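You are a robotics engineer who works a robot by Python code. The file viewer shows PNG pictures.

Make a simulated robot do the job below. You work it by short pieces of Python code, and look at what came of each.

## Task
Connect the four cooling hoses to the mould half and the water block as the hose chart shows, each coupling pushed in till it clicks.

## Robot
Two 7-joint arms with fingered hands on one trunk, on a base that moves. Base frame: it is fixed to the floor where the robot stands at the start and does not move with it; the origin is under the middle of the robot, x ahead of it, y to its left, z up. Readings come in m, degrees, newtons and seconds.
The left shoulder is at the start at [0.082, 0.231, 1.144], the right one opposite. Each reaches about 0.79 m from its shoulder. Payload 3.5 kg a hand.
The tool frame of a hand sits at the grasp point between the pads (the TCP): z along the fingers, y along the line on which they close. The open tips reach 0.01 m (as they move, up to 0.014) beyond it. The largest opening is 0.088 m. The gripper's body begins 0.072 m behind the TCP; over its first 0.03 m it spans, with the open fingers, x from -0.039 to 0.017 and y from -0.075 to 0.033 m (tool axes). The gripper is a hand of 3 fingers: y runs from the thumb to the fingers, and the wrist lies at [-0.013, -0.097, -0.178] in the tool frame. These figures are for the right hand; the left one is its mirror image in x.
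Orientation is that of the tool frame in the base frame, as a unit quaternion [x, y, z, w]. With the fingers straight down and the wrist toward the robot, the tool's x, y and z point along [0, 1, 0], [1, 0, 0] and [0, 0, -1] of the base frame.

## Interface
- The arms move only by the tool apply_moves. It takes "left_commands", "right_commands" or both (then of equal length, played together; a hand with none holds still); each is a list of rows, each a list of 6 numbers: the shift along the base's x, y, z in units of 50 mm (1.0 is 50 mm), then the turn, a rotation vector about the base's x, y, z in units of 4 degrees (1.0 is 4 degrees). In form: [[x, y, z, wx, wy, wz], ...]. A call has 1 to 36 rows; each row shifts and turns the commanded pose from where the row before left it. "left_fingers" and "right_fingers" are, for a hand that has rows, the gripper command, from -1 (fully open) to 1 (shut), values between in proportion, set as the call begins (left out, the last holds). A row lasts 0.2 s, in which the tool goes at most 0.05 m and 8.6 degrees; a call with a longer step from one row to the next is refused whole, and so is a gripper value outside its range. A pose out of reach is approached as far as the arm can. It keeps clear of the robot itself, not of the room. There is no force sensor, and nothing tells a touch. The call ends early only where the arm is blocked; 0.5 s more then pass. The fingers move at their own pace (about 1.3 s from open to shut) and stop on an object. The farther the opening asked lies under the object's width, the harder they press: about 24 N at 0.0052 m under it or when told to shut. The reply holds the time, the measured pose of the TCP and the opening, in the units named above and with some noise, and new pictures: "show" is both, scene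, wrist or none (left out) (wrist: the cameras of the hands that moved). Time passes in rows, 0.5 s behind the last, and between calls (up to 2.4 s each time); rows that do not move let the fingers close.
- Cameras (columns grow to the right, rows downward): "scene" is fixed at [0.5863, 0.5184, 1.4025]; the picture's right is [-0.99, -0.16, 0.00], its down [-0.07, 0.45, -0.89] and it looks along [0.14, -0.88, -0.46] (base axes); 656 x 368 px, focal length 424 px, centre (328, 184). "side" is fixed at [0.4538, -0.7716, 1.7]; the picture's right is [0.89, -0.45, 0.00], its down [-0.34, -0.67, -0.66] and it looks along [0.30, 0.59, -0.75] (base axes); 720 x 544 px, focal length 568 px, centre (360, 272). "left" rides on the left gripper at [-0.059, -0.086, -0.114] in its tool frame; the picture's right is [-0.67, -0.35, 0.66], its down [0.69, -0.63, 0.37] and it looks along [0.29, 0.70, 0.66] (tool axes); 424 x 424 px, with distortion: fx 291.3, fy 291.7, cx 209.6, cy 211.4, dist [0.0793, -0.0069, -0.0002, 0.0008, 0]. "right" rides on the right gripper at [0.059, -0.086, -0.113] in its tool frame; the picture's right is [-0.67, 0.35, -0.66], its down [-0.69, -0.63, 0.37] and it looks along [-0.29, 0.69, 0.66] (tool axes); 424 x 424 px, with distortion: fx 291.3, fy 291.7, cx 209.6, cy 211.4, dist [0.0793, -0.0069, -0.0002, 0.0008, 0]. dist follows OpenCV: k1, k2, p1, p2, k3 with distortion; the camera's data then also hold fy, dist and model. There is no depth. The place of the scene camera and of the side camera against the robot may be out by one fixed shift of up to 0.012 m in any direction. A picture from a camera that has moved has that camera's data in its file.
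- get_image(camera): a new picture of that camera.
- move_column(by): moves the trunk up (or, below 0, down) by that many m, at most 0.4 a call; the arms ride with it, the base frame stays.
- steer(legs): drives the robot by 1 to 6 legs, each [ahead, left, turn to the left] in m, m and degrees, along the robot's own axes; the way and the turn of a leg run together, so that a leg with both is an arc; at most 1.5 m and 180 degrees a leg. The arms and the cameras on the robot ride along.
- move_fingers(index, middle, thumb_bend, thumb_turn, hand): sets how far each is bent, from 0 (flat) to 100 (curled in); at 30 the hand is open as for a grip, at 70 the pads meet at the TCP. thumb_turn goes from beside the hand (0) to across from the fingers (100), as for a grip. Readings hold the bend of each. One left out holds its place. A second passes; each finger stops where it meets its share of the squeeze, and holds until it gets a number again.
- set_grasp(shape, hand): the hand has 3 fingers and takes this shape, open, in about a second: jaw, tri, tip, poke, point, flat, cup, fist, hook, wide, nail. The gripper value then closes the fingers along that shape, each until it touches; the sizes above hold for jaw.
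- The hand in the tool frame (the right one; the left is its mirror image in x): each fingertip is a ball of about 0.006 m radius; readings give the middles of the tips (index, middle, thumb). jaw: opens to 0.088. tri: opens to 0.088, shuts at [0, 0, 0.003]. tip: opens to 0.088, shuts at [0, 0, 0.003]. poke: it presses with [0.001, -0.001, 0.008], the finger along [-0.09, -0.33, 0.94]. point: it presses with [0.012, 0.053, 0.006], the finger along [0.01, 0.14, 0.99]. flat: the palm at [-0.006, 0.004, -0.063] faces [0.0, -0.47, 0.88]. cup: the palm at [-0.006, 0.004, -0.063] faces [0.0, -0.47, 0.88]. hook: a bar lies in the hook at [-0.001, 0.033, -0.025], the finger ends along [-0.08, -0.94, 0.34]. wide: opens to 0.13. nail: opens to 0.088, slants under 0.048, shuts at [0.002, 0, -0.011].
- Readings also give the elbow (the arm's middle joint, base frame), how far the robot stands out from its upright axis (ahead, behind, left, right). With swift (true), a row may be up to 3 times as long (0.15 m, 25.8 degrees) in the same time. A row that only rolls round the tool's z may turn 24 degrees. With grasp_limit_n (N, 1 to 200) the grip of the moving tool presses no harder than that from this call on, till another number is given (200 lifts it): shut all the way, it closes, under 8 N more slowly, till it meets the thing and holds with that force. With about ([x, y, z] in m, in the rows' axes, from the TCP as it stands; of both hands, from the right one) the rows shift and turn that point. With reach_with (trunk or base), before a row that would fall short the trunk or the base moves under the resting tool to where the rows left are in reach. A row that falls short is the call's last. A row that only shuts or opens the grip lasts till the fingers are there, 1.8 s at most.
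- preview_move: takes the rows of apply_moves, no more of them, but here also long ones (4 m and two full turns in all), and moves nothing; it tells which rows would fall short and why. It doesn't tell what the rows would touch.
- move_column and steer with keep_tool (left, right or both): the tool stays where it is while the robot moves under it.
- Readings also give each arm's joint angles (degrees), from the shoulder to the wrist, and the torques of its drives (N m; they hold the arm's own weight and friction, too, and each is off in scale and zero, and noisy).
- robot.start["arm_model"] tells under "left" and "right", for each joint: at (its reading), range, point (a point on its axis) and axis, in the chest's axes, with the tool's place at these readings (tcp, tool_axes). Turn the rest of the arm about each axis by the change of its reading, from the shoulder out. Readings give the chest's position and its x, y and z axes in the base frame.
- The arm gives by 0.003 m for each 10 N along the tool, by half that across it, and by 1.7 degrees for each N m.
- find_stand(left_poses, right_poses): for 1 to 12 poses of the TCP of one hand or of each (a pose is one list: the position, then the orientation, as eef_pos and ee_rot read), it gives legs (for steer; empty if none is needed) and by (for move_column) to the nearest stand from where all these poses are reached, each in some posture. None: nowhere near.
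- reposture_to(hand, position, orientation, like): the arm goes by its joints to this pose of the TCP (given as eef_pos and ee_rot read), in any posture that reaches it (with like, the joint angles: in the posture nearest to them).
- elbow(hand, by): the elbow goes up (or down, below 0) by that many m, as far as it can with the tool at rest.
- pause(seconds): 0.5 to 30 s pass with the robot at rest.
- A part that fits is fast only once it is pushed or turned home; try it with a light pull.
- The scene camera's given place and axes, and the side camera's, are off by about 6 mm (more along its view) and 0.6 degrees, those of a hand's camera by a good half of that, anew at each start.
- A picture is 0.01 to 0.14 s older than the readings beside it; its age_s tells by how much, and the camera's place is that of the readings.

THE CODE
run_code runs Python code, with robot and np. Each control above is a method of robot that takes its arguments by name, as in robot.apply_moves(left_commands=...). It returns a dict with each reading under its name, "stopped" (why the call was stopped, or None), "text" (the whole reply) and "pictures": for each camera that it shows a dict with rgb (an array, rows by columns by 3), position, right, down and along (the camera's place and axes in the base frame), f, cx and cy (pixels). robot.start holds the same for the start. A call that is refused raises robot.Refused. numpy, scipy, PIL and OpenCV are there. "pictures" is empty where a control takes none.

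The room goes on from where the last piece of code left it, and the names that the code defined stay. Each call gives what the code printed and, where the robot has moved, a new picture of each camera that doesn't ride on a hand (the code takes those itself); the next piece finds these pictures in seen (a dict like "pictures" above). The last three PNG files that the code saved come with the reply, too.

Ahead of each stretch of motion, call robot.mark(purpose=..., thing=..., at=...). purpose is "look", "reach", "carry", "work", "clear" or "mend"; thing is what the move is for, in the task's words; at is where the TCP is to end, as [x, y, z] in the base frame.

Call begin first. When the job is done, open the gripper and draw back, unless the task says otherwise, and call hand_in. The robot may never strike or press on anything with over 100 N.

Request:
begin()

```text
The code runs in /workdir/runs/start0.
time_s: 0.0
left_eef_pos: [0.4674, 0.0288, 1.1766]
left_ee_rot: [0.707, 0.708, 0.0, 0.0]
left_width: 0.0877
left_shape: jaw
left_bend: [30.0, 30.0, 30.0, 97.0]
left_fingertips: [[-0.0055, 0.049, 0.0023], [0.0091, 0.0502, 0.0036], [-0.0002, -0.0501, 0.0009]]
left_joint angles: [128.7, 51.8, -74.5, 105.2, 125.0, -110.7, 118.1]
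left_joint torques: [15.6, 2.62, 2.36, -3.76, -0.46, -0.15, 0.13]
left_elbow: [0.3172, 0.3244, 1.3174]
right_eef_pos: [0.3984, -0.3757, 1.2516]
right_ee_rot: [0.707, 0.707, -0.001, -0.002]
right_width: 0.0875
right_shape: jaw
right_bend: [30.0, 30.0, 30.0, 97.0]
right_fingertips: [[0.0049, 0.0497, 0.0026], [-0.0091, 0.0499, 0.0035], [0.0001, -0.0499, 0.0016]]
right_joint angles: [40.3, 133.8, -1.6, 102.4, 151.8, -87.4, 45.7]
right_joint torques: [4.22, 6.77, 3.37, -3.05, -0.06, 0.14, -0.03]
right_elbow: [0.045, -0.4588, 1.3216]
trunk travel left (down, up): [-0.2, 0.255]
robot x, y, heading: [0.0004, 0.0015, -0.4]
stands out: [0.531, 0.23, 0.374, 0.537]
chest position: [0.0252, -0.001, 1.1215]
chest axes: [[0.9849, 0.0002, -0.1734], [0.0, 1.0, 0.0011], [0.1734, -0.0011, 0.9849]]
at 0 s; pictures: scene, side
```

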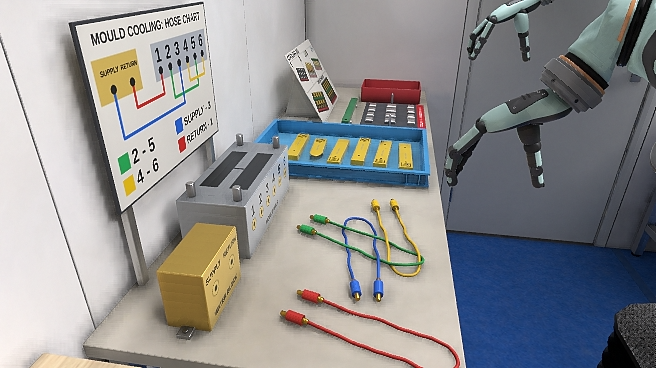

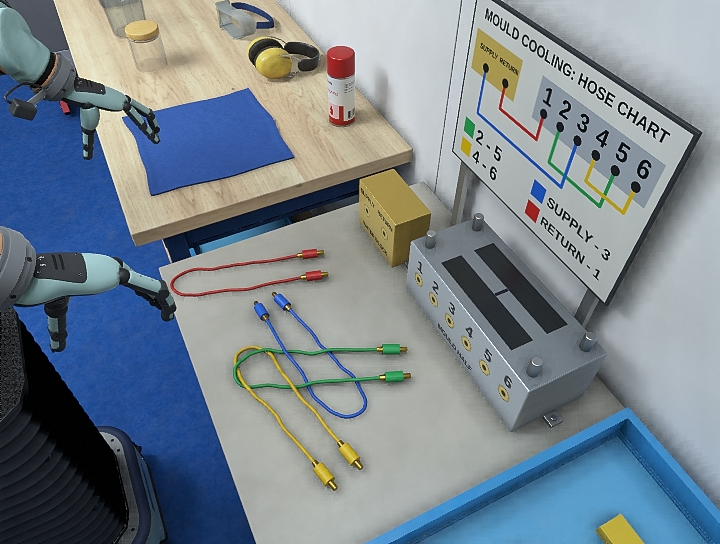

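```python
import numpy as np, cv2, json
from PIL import Image
print(robot.start.keys())
P=robot.start['pictures']
for k,v in P.items():
    print(k,{a:(b if a!='rgb' else b.shape) for a,b in v.items()})
print(robot.start['arm_model'])
def crop(img,x0,y0,x1,y1,s,name):
    im=Image.fromarray(img[y0:y1,x0:x1]).resize(((x1-x0)*s,(y1-y0)*s),Image.BICUBIC)
    im.save(name)
crop(P['scene']['rgb'],140,120,480,368,4,'a.png')
crop(P['side']['rgb'],150,160,620,500,3,'b.png')
crop(P['side']['rgb'],440,0,720,310,4,'c.png')
```

```text
dict_keys(['stopped', 'text', 'time_s', 'left_eef_pos', 'left_ee_rot', 'left_width', 'left_shape', 'left_bend', 'left_fingertips', 'left_joint angles', 'left_joint torques', 'left_elbow', 'right_eef_pos', 'right_ee_rot', 'right_width', 'right_shape', 'right_bend', 'right_fingertips', 'right_joint angles', 'right_joint torques', 'right_elbow', 'trunk travel left (down, up)', 'robot x, y, heading', 'stands out', 'chest position', 'chest axes', 'pictures', 'arm_model'])
scene {'position': array([0.5863, 0.5184, 1.4025]), 'right': array([-0.9879, -0.1551,  0.    ]), 'down': array([-0.0707,  0.4505, -0.89  ]), 'along': array([ 0.138 , -0.8792, -0.456 ]), 'f': 424.4, 'cx': 328.0, 'cy': 184.0, 'age_s': 0.102, 'rgb': (368, 656, 3)}
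right {'position': array([ 0.3112, -0.3162,  1.3668]), 'right': array([ 0.3496, -0.6705,  0.6544]), 'down': array([-0.6295, -0.6855, -0.3659]), 'along': array([ 0.6939, -0.284 , -0.6617]), 'f': 291.3, 'cx': 209.6, 'cy': 211.4, 'fy': 291.7, 'dist': array([ 0.0793, -0.0069, -0.0002,  0.0008,  0.    ]), 'model': 'radial', 'age_s': 0.046, 'rgb': (424, 424, 3)}
left {'position': array([ 0.3805, -0.0305,  1.29  ]), 'right': array([-0.3484, -0.6705, -0.6551]), 'down': array([-0.6314,  0.6844, -0.3647]), 'along': array([ 0.6929,  0.2865, -0.6618]), 'f': 291.3, 'cx': 209.6, 'cy': 211.4, 'fy': 291.7, 'dist': array([ 0.0793, -0.0069, -0.0002,  0.0008,  0.    ]), 'model': 'radial', 'age_s': 0.034, 'rgb': (424, 424, 3)}
side {'position': array([ 0.4538, -0.7716,  1.7   ]), 'right': array([ 0.8906, -0.4548,  0.    ]), 'down': array([-0.3399, -0.6657, -0.6643]), 'along': array([ 0.3021,  0.5917, -0.7475]), 'f': 567.5, 'cx': 360.0, 'cy': 272.0, 'age_s': 0.048, 'rgb': (544, 720, 3)}
{'left': {'at': [128.7, 51.82, -74.49, 105.24, 124.98, -110.66, 118.14], 'range': [[-66.0, 170.0], [-23.0, 147.0], [-147.0, 147.0], [2.0, 144.0], [-164.0, 164.0], [-164.0, 164.0], [-172.0, 172.0]], 'point': [[0.0369, 0.1742, 0.0006], [0.0524, 0.2321, 0.0315], [0.1103, 0.2674, 0.0912], [0.2528, 0.3234, 0.239], [0.2801, 0.2367, 0.2697], [0.296, 0.0441, 0.291], [0.3362, 0.0441, 0.2535]], 'axis': [[0.0006, -0.9557, -0.2945], [-0.6272, -0.2297, 0.7442], [-0.6405, -0.3914, -0.6607], [0.7229, -0.017, -0.6908], [-0.0817, 0.9906, -0.1098], [-0.8865, 0.4075, -0.219], [-0.7322, 0.0006, 0.6811]], 'slides': [False, False, False, False, False, False, False], 'tcp': [0.4225, 0.0313, 0.1329], 'tool_axes': [[-0.0007, 1.0, -0.0015], [0.9846, 0.0009, 0.1749], [0.1749, -0.0014, -0.9846]]}, 'right': {'at': [40.34, 133.78, -1.61,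 102.41, 151.81, -87.36, 45.72], 'range': [[-66.0, 170.0], [-23.0, 147.0], [-147.0, 147.0], [2.0, 144.0], [-164.0, 164.0], [-164.0, 164.0], [-172.0, 172.0]], 'point': [[0.0369, -0.1718, 0.001], [0.0498, -0.2378, 0.0056], [0.0234, -0.3058, 0.059], [-0.0156, -0.4595, 0.2009], [0.0561, -0.4493, 0.2638], [0.2157, -0.3848, 0.354], [0.256, -0.3848, 0.3166]], 'axis': [[-0.0009, -0.955, 0.2965], [-0.7606, -0.1918, -0.6202], [-0.2915, -0.7528, 0.5903], [-0.5585, 0.6349, 0.5339], [0.8211, 0.3317, 0.4645], [0.7888, -0.6041, 0.1138], [0.7321, -0.0004, -0.6812]], 'slides': [False, False, False, False, False, False, False], 'tcp': [0.3422, -0.3722, 0.1959], 'tool_axes': [[-0.0005, 1.0, -0.001], [0.9846, 0.0006, 0.1748], [0.1748, -0.0009, -0.9846]]}}
at 0 s; pictures: a.png, b.png, c.png
```

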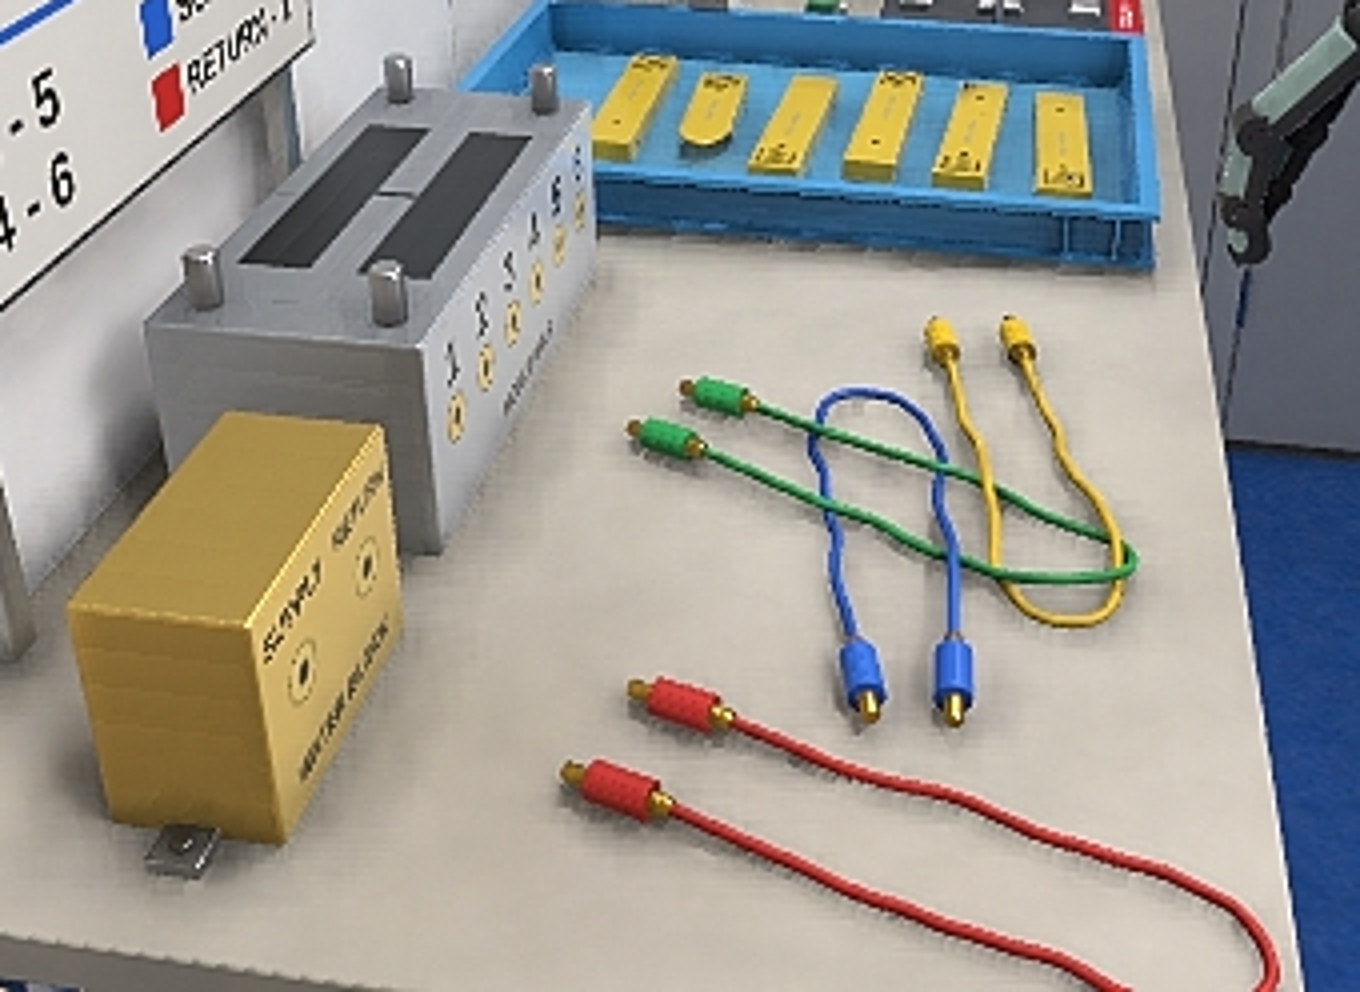

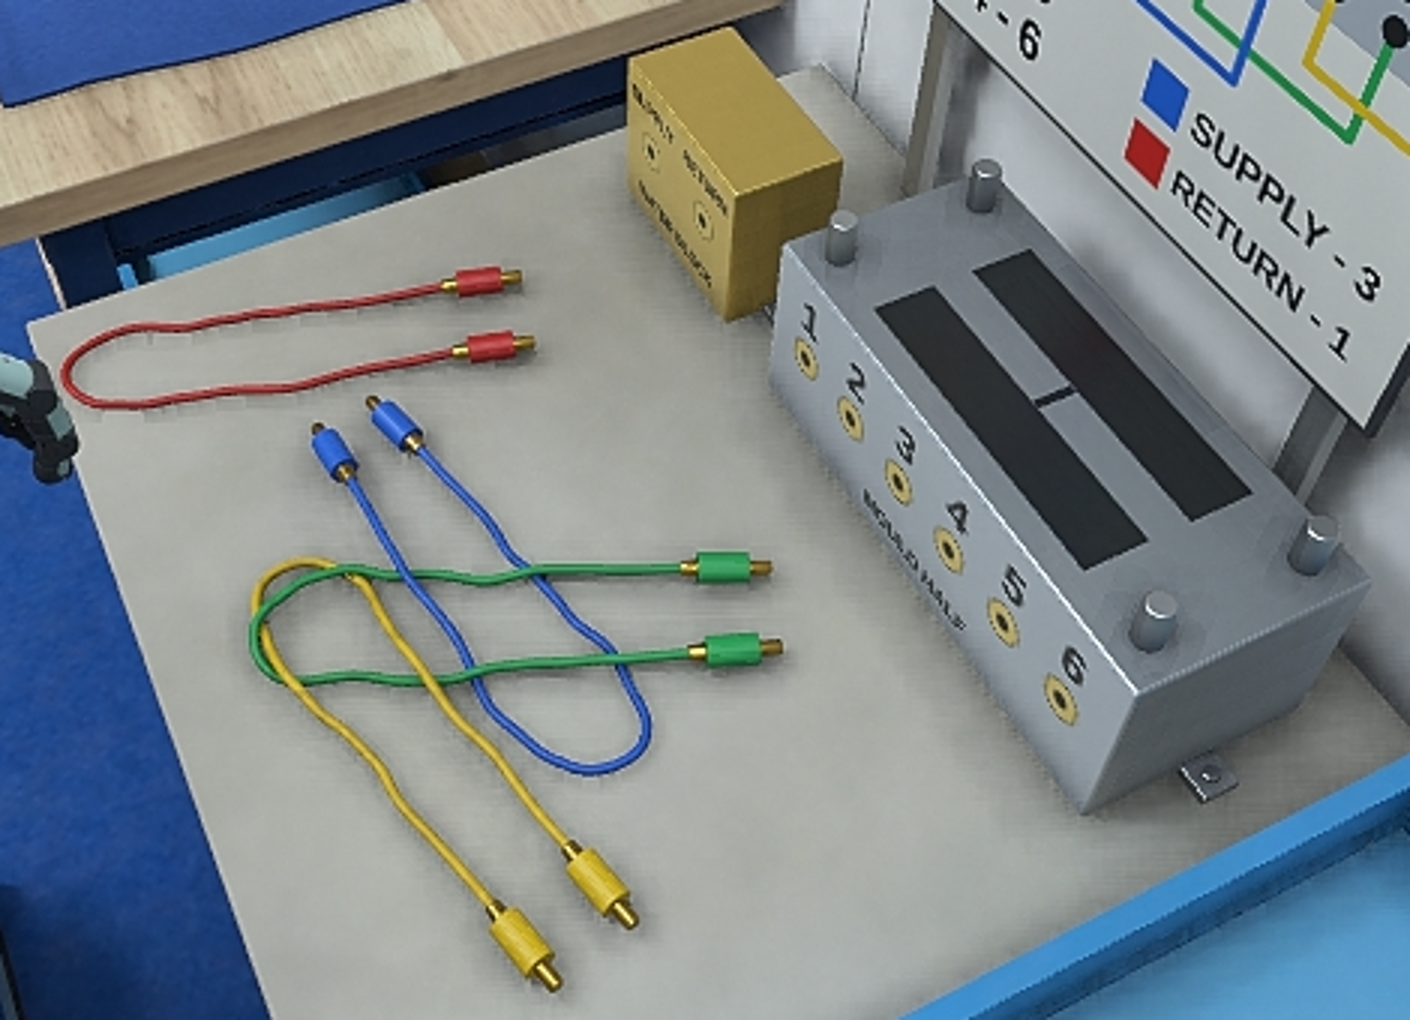

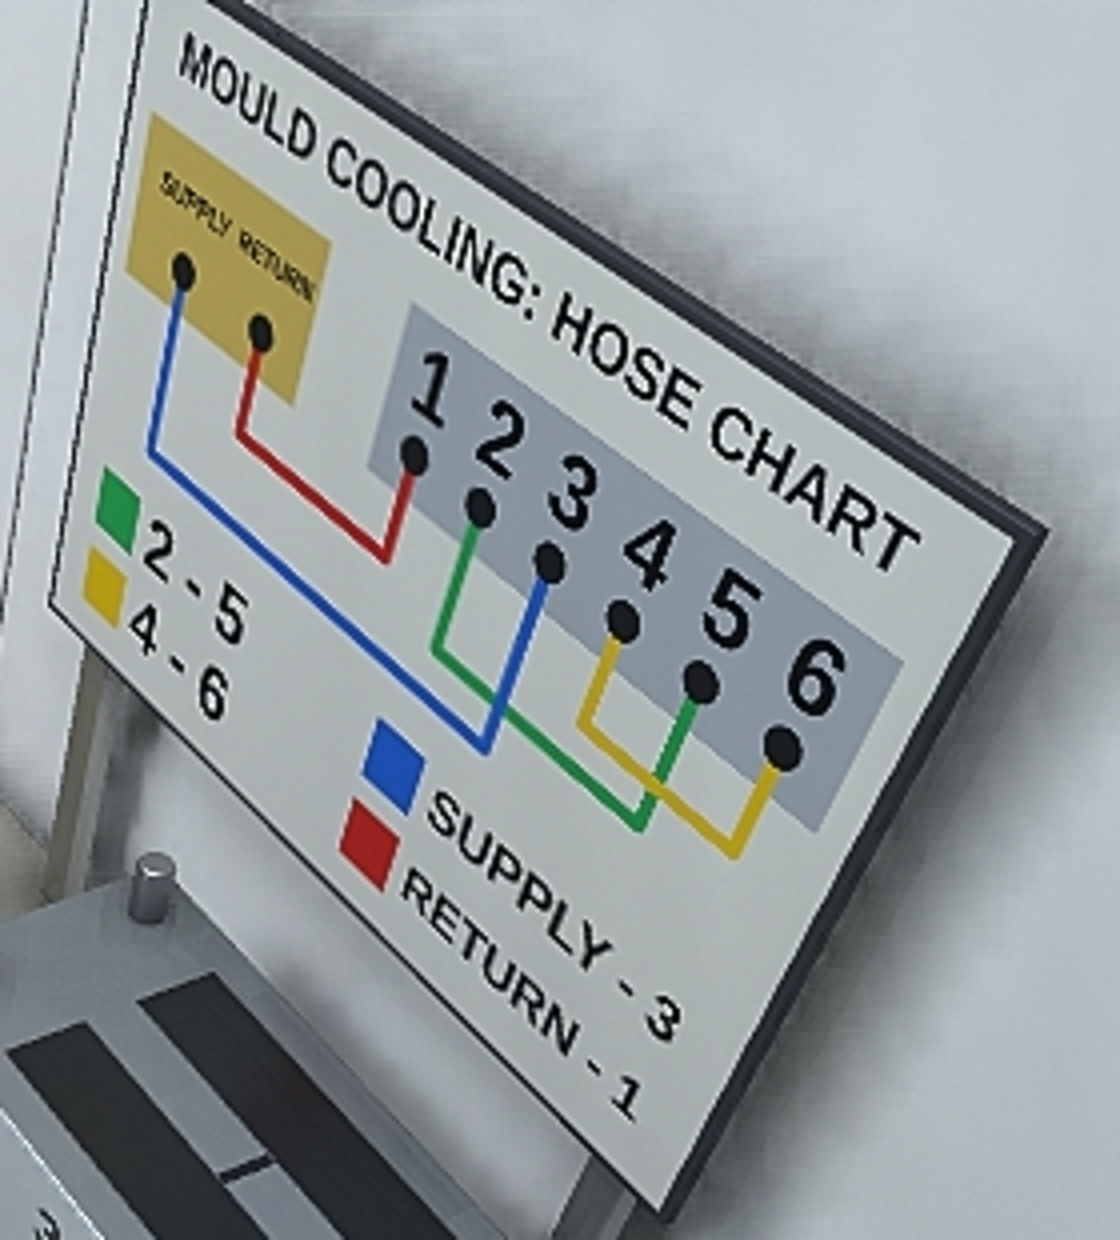

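```python
def up(img,s,name):
    Image.fromarray(img).resize((img.shape[1]*s,img.shape[0]*s),Image.BICUBIC).save(name)
up(P['left']['rgb'],3,'a.png'); up(P['right']['rgb'],3,'b.png')
print(robot.start['text'])
```

```text
time_s: 0.0
left_eef_pos: [0.4674, 0.0288, 1.1766]
left_ee_rot: [0.707, 0.708, 0.0, 0.0]
left_width: 0.0877
left_shape: jaw
left_bend: [30.0, 30.0, 30.0, 97.0]
left_fingertips: [[-0.0055, 0.049, 0.0023], [0.0091, 0.0502, 0.0036], [-0.0002, -0.0501, 0.0009]]
left_joint angles: [128.7, 51.8, -74.5, 105.2, 125.0, -110.7, 118.1]
left_joint torques: [15.6, 2.62, 2.36, -3.76, -0.46, -0.15, 0.13]
left_elbow: [0.3172, 0.3244, 1.3174]
right_eef_pos: [0.3984, -0.3757, 1.2516]
right_ee_rot: [0.707, 0.707, -0.001, -0.002]
right_width: 0.0875
right_shape: jaw
right_bend: [30.0, 30.0, 30.0, 97.0]
right_fingertips: [[0.0049, 0.0497, 0.0026], [-0.0091, 0.0499, 0.0035], [0.0001, -0.0499, 0.0016]]
right_joint angles: [40.3, 133.8, -1.6, 102.4, 151.8, -87.4, 45.7]
right_joint torques: [4.22, 6.77, 3.37, -3.05, -0.06, 0.14, -0.03]
right_elbow: [0.045, -0.4588, 1.3216]
trunk travel left (down, up): [-0.2, 0.255]
robot x, y, heading: [0.0004, 0.0015, -0.4]
stands out: [0.531, 0.23, 0.374, 0.537]
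chest position: [0.0252, -0.001, 1.1215]
chest axes: [[0.9849, 0.0002, -0.1734], [0.0, 1.0, 0.0011], [0.1734, -0.0011, 0.9849]]
at 0 s; pictures: a.png, b.png
```

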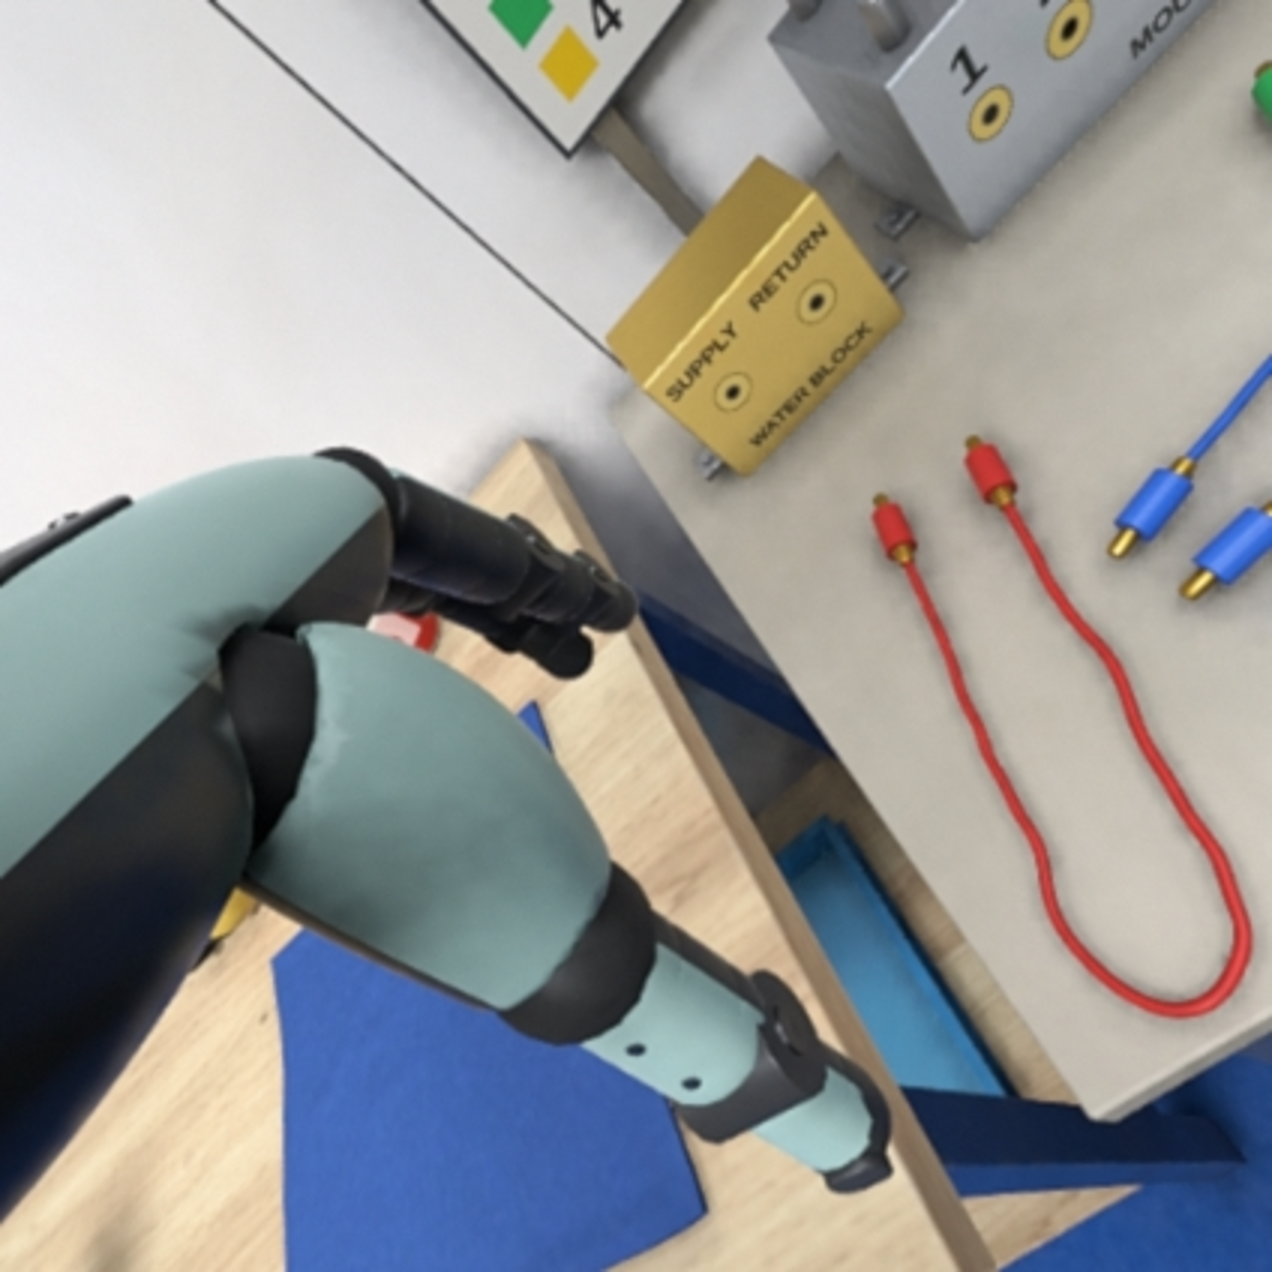

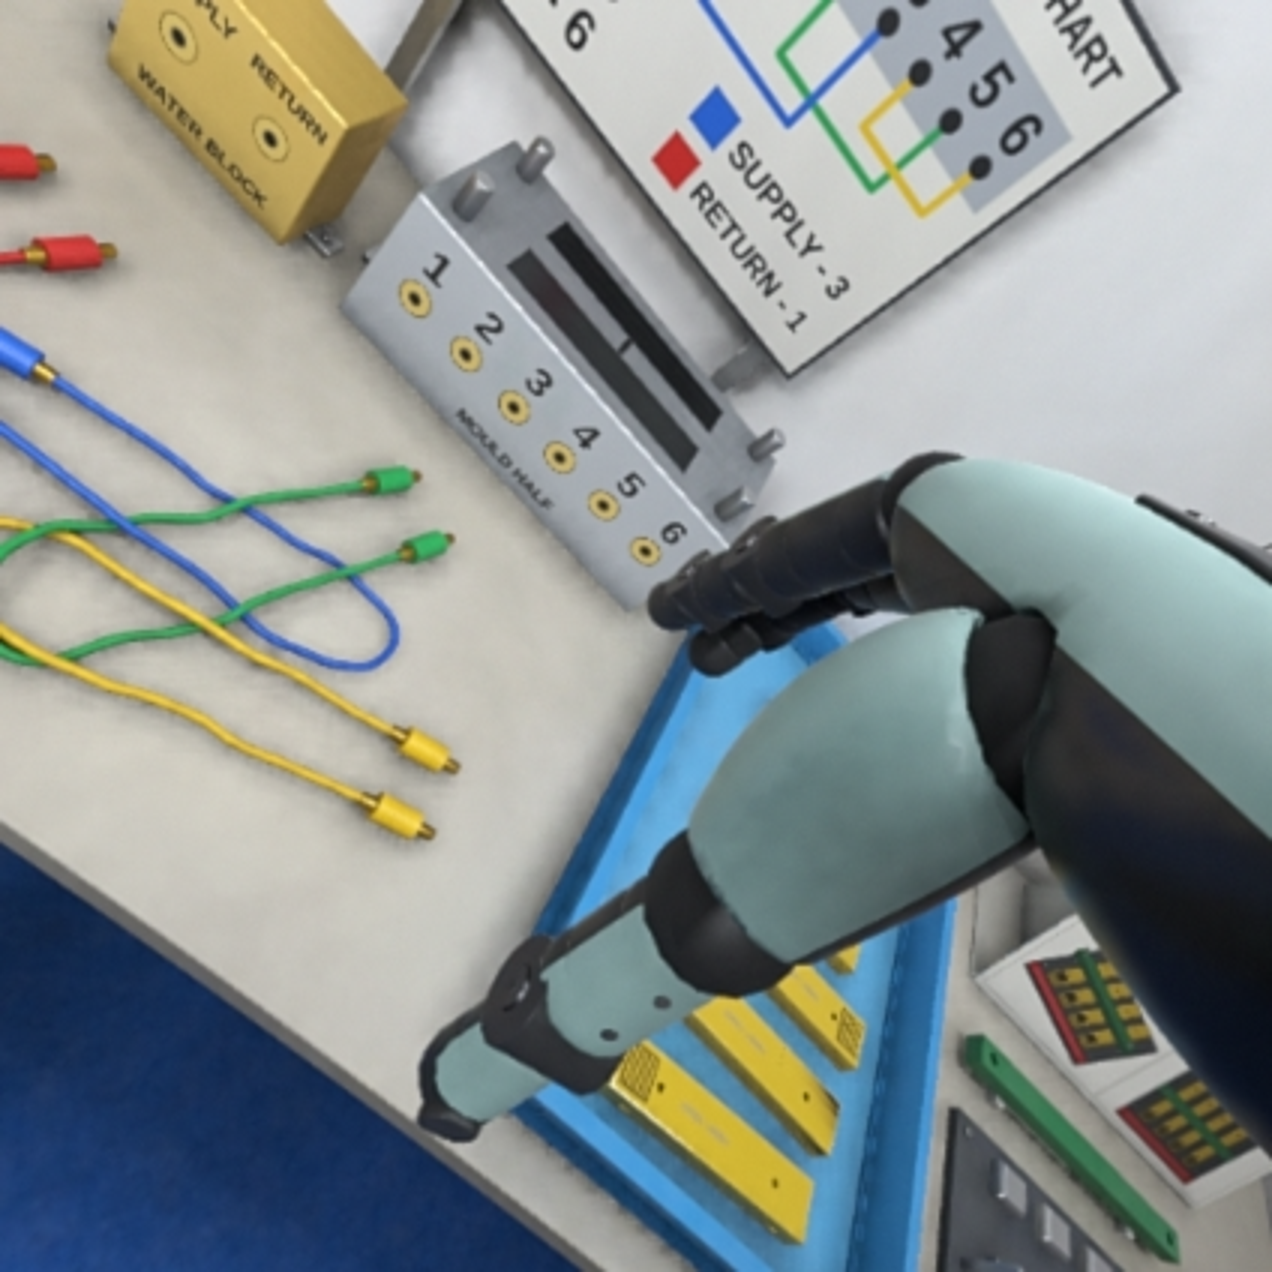

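```python
from scipy.spatial.transform import Rotation as Rot
from scipy.optimize import least_squares
def grab(cam,n=4):
    ims=[]
    for i in range(n):
        r=robot.get_image(camera=cam)
        p=r['pictures'][cam]; ims.append(p['rgb'].astype(float))
    p=dict(p); p['rgb']=np.clip(np.mean(ims,0)+.5,0,255).astype(np.uint8); p['t']=r.get('time_s')
    p['read']={k:v for k,v in r.items() if k not in('pictures','text')}
    return p
r=robot.get_image(camera='side'); print(r['text']); print(r.keys())
def proj(c,X):
    X=np.atleast_2d(X)-np.array(c['position'])
    x=X@c['right']/(X@c['along']); y=X@c['down']/(X@c['along'])
    if 'dist' in c:
        k1,k2,p1,p2,k3=c['dist']; r2=x*x+y*y; s=1+k1*r2+k2*r2*r2+k3*r2**3
        x,y=x*s+2*p1*x*y+p2*(r2+2*x*x), y*s+p1*(r2+2*y*y)+2*p2*x*y
    return np.stack([c['cx']+c['f']*x,c['cy']+c.get('fy',c['f'])*y],1)
def ray(c,uv):
    x=(uv[0]-c['cx'])/c['f']; y=(uv[1]-c['cy'])/c.get('fy',c['f'])
    if 'dist' in c:
        x,y=cv2.undistortPoints(np.array([[[x,y]]],float),np.eye(3),np.array(c['dist'],float))[0,0]
    d=x*np.array(c['right'])+y*np.array(c['down'])+np.array(c['along']); return d/np.linalg.norm(d)
def tri(obs):
    A=np.zeros((3,3));b=np.zeros(3)
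    for c,uv in obs:
        d=ray(c,uv);M=np.eye(3)-np.outer(d,d);A+=M;b+=M@c['position']
    X=np.linalg.solve(A,b)
    return X,[np.round(proj(c,X)[0]-uv,1) for c,uv in obs]
def onz(c,uv,z):
    d=ray(c,uv); return c['position']+d*(z-c['position'][2])/d[2]
sc=lambda X,Y:(140+(X+.5)/4-.5,120+(Y+.5)/4-.5)
sd=lambda X,Y:(150+(X+.5)/3-.5,160+(Y+.5)/3-.5)
h3=lambda X,Y:((X+.5)/3-.5,(Y+.5)/3-.5)
OBS={
'S':dict(scene=sc(303,672),side=sd(652,153),left=h3(733,392),right=h3(179,37)),
'R':dict(scene=sc(367,567),side=sd(703,219),left=h3(816,302),right=h3(270,139)),
'1':dict(scene=sc(456,416),side=sd(806,358),left=h3(990,114),right=h3(415,298)),
'2':dict(scene=sc(486,368),side=sd(850,418),left=h3(1069,28),right=h3(466,354)),
'3':dict(scene=sc(513,323),side=sd(898,481),right=h3(513,407)),
'4':dict(scene=sc(537,283),side=sd(948,549),right=h3(559,457)),
'5':dict(scene=sc(560,245),side=sd(1003,622),right=h3(603,505)),
'6':dict(scene=sc(580,210),side=sd(1061,699),right=h3(645,551)),
'redA':dict(scene=sc(620,790),side=sd(478,281),left=h3(893,527)),
'redB':dict(scene=sc(684,705),side=sd(490,347),left=h3(990,473),right=h3(72,254)),
'blueA':dict(scene=sc(863,673),side=sd(394,424),left=h3(1155,505)),
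'blueB':dict(scene=sc(953,672),side=sd(333,452),left=h3(1237,545)),
'greenA':dict(scene=sc(666,438),side=sd(724,568),right=h3(394,480)),
'greenB':dict(scene=sc(719,396),side=sd(733,649),right=h3(429,546)),
'yelA':dict(scene=sc(940,337),side=sd(597,881),right=h3(425,750)),
'yelB':dict(scene=sc(1015,335),side=sd(522,942),right=h3(399,816)),
'wbTR':dict(scene=sc(382,426),side=sd(736,194),left=h3(812,193),right=h3(346,127)),
'wbTL':dict(scene=sc(250,622),side=sd(628,60),left=h3(645,385)),
'wbBR':dict(scene=sc(403,625),side=sd(727,319),left=h3(903,317),right=h3(282,243)),
'wbBL':dict(scene=sc(284,842),side=sd(629,190),left=h3(746,476),right=h3(109,59)),
'mTL':dict(scene=sc(423,345),side=sd(784,243),left=h3(889,88),right=h3(421,192)),
'mBL':dict(scene=sc(441,551),side=sd(769,385),left=h3(976,239),right=h3(341,306)),
'mBR':dict(side=sd(1084,813),right=h3(625,609)),
'mTR':dict(scene=sc(590,102),side=sd(1139,694)),
}
for k,o in OBS.items():
    X,res=tri([(P[c],np.array(uv)) for c,uv in o.items()])
    print(k,X.round(4),dict(zip(o,res)))
```

```text
taken
dict_keys(['stopped', 'text', 'taken', 'pictures'])
S [ 0.8641 -0.0156  0.9171] {'scene': array([ 1.1, -3.6]), 'side': array([3.6, 1.1]), 'left': array([-1.5,  1.3]), 'right': array([-4.9, -1. ])}
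R [ 0.8625 -0.0889  0.9179] {'scene': array([ 1. , -3.4]), 'side': array([3.3, 1.7]), 'left': array([-1.7,  1.5]), 'right': array([-4.2, -0.9])}
1 [ 0.8609 -0.2211  0.9179] {'scene': array([ 1.3, -2.9]), 'side': array([3.3, 1.1]), 'left': array([-2.3,  1.8]), 'right': array([-3.5,  0.1])}
2 [ 0.8599 -0.2727  0.9179] {'scene': array([ 1.2, -2.9]), 'side': array([3.3, 1. ]), 'left': array([-2.6,  2.2]), 'right': array([-3.4,  0.3])}
3 [ 0.8603 -0.3224  0.917 ] {'scene': array([ 0.5, -2. ]), 'side': array([2.9, 0.3]), 'right': array([-3.4, -0.3])}
4 [ 0.8598 -0.374   0.9167] {'scene': array([ 0.5, -1.9]), 'side': array([3. , 0.1]), 'right': array([-3.3, -0. ])}
5 [ 0.8591 -0.4262  0.9168] {'scene': array([ 0.5, -1.8]), 'side': array([ 2.8, -0.1]), 'right': array([-3.1,  0.2])}
6 [ 0.8587 -0.478   0.917 ] {'scene': array([ 0.5, -1.6]), 'side': array([ 2.9, -0.2]), 'right': array([-2.8,  0.2])}
redA [ 0.7269 -0.0216  0.863 ] {'scene': array([ 1.8, -3. ]), 'side': array([2.8, 0.9]), 'left': array([-2.1,  4.2])}
redB [ 0.7123 -0.0817  0.8627] {'scene': array([ 0.5, -4. ]), 'side': array([4.4, 1.3]), 'left': array([-2. ,  1.3]), 'right': array([-7.2, -0.6])}
blueA [ 0.629  -0.1116  0.8636] {'scene': array([ 1.9, -2.3]), 'side': array([2.5, 1.1]), 'left': array([-3.4,  3.8])}
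blueB [ 0.5871 -0.1164  0.8656] {'scene': array([ 1.8, -2.2]), 'side': array([2.6, 0.9]), 'left': array([-3.3,  4. ])}
greenA [ 0.7648 -0.2988  0.8629] {'scene': array([ 0.6, -2.4]), 'side': array([4.2, 0. ]), 'right': array([-4.9,  0. ])}
greenB [ 0.7423 -0.3489  0.8631] {'scene': array([ 0.6, -2.4]), 'side': array([4.1, 0. ]), 'right': array([-4.7,  0.2])}
yelA [ 0.613  -0.4366  0.8647] {'scene': array([ 0.8, -1.7]), 'side': array([ 4.4, -0.3]), 'right': array([-4.1,  0.6])}
yelB [ 0.5659 -0.4478  0.8643] {'scene': array([ 0.7, -1.8]), 'side': array([ 4.7, -0.4]), 'right': array([-4.5,  1. ])}
wbTR [ 0.8631 -0.1252  0.9719] {'scene': array([ 0.8, -3.1]), 'side': array([3.1, 1.3]), 'left': array([-1. ,  1.4]), 'right': array([-3.9, -1. ])}
wbTL [0.8621 0.0215 0.9716] {'scene': array([ 2.3, -2.6]), 'side': array([2.5, 1. ]), 'left': array([-2. ,  3.4])}
wbBR [ 0.8641 -0.1245  0.8554] {'scene': array([ 0.7, -3.5]), 'side': array([3.4, 1.4]), 'left': array([-1.8,  0.9]), 'right': array([-4.9, -0.4])}
wbBL [0.866  0.0203 0.8548] {'scene': array([ 1.1, -3.9]), 'side': array([ 3.9, -0. ]), 'left': array([-1.2,  1.3]), 'right': array([-5.4, -0. ])}
mTL [ 0.8614 -0.1841  0.9823] {'scene': array([ 1.1, -2.8]), 'side': array([3. , 1.6]), 'left': array([-2.5,  0.9]), 'right': array([-3.9,  0. ])}
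mBL [ 0.8623 -0.1841  0.8562] {'scene': array([ 1.3, -2.9]), 'side': array([ 3.8, -0.2]), 'left': array([-1.6,  1.7]), 'right': array([-3.7,  0.6])}
mBR [ 0.8525 -0.5158  0.8662] {'side': array([ 0.3, -1.4]), 'right': array([-0.1,  0.8])}
mTR [ 0.8593 -0.5132  0.9759] {'scene': array([0., 0.]), 'side': array([-0., -0.])}
at 0 s; pictures: none, as the robot has not moved
```

```python
G={c:grab(c,6) for c in ['scene','side','left','right']}
for c in G: print(c, np.abs(G[c]['rgb'].astype(float)-P[c]['rgb']).mean(), G[c]['position'],G[c]['along'])
def rect(c,X,e1,e2,half=0.02,res=0.00025):
    n=int(round(half/res)); a=np.arange(-n,n+1)*res
    A,B=np.meshgrid(a,a)
    pts=X+A.reshape(-1,1)*e1+B.reshape(-1,1)*e2
    uv=proj(c,pts).astype(np.float32).reshape(2*n+1,2*n+1,2)
    return cv2.remap(c['rgb'],uv[...,0],uv[...,1],cv2.INTER_CUBIC)
def onplane(c,uv,X0,n):
    d=ray(c,uv); return c['position']+d*((X0-c['position'])@n)/(d@n)
rows=[]
for cam in G:
    row=[]
    for k in 'SR123456':
        if cam in OBS[k]:
            X=onplane(G[cam],OBS[k][cam],np.array([0.861,0,0]),np.array([1.,0,0]))
            row.append(rect(G[cam],X,np.array([0,-1.,0]),np.array([0,0,-1.])))
        else: row.append(np.zeros((161,161,3),np.uint8))
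    rows.append(np.hstack(row))
Image.fromarray(np.vstack(rows)).save('a.png')
zt=0.853
for uv in [(160,266),(250,543)]: print('table front',onz(P['side'],uv,zt))
for uv in [(466,368),(440,185)]: print('table front',onz(P['scene'],uv,zt))
for z in (0,0.1,0.2,0.3):
    print(z,[onz(P['side'],uv,z).round(3) for uv in [(130,440),(165,530)]])
crop(G['side']['rgb'],0,250,300,544,4,'b.png')
crop(G['side']['rgb'],220,280,430,500,6,'c.png')
```

```text
scene 0.6373704820607988 [0.5863 0.5184 1.4025] [ 0.138  -0.8792 -0.456 ]
side 0.620297181372549 [ 0.4538 -0.7716  1.7   ] [ 0.3021  0.5917 -0.7475]
left 1.3677947371543848 [ 0.3805 -0.0305  1.29  ] [ 0.6929  0.2865 -0.6618]
right 2.8595084994660023 [ 0.3112 -0.3162  1.3668] [ 0.6939 -0.284  -0.6617]
table front [0.44444989 0.09661126 0.853     ]
table front [ 0.42767481 -0.48365599  0.853     ]
table front [0.44669462 0.03909675 0.853     ]
table front [ 0.43890765 -0.58404929  0.853     ]
0 [array([ 0.167,  0.271, -0.   ]), array([ 0.197, -0.05 ,  0.   ])]
0.1 [array([0.184, 0.21 , 0.1  ]), array([ 0.212, -0.093,  0.1  ])]
0.2 [array([0.2  , 0.148, 0.2  ]), array([ 0.227, -0.135,  0.2  ])]
0.3 [array([0.217, 0.087, 0.3  ]), array([ 0.242, -0.178,  0.3  ])]
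at 0 s; pictures: a.png, b.png, c.png
```

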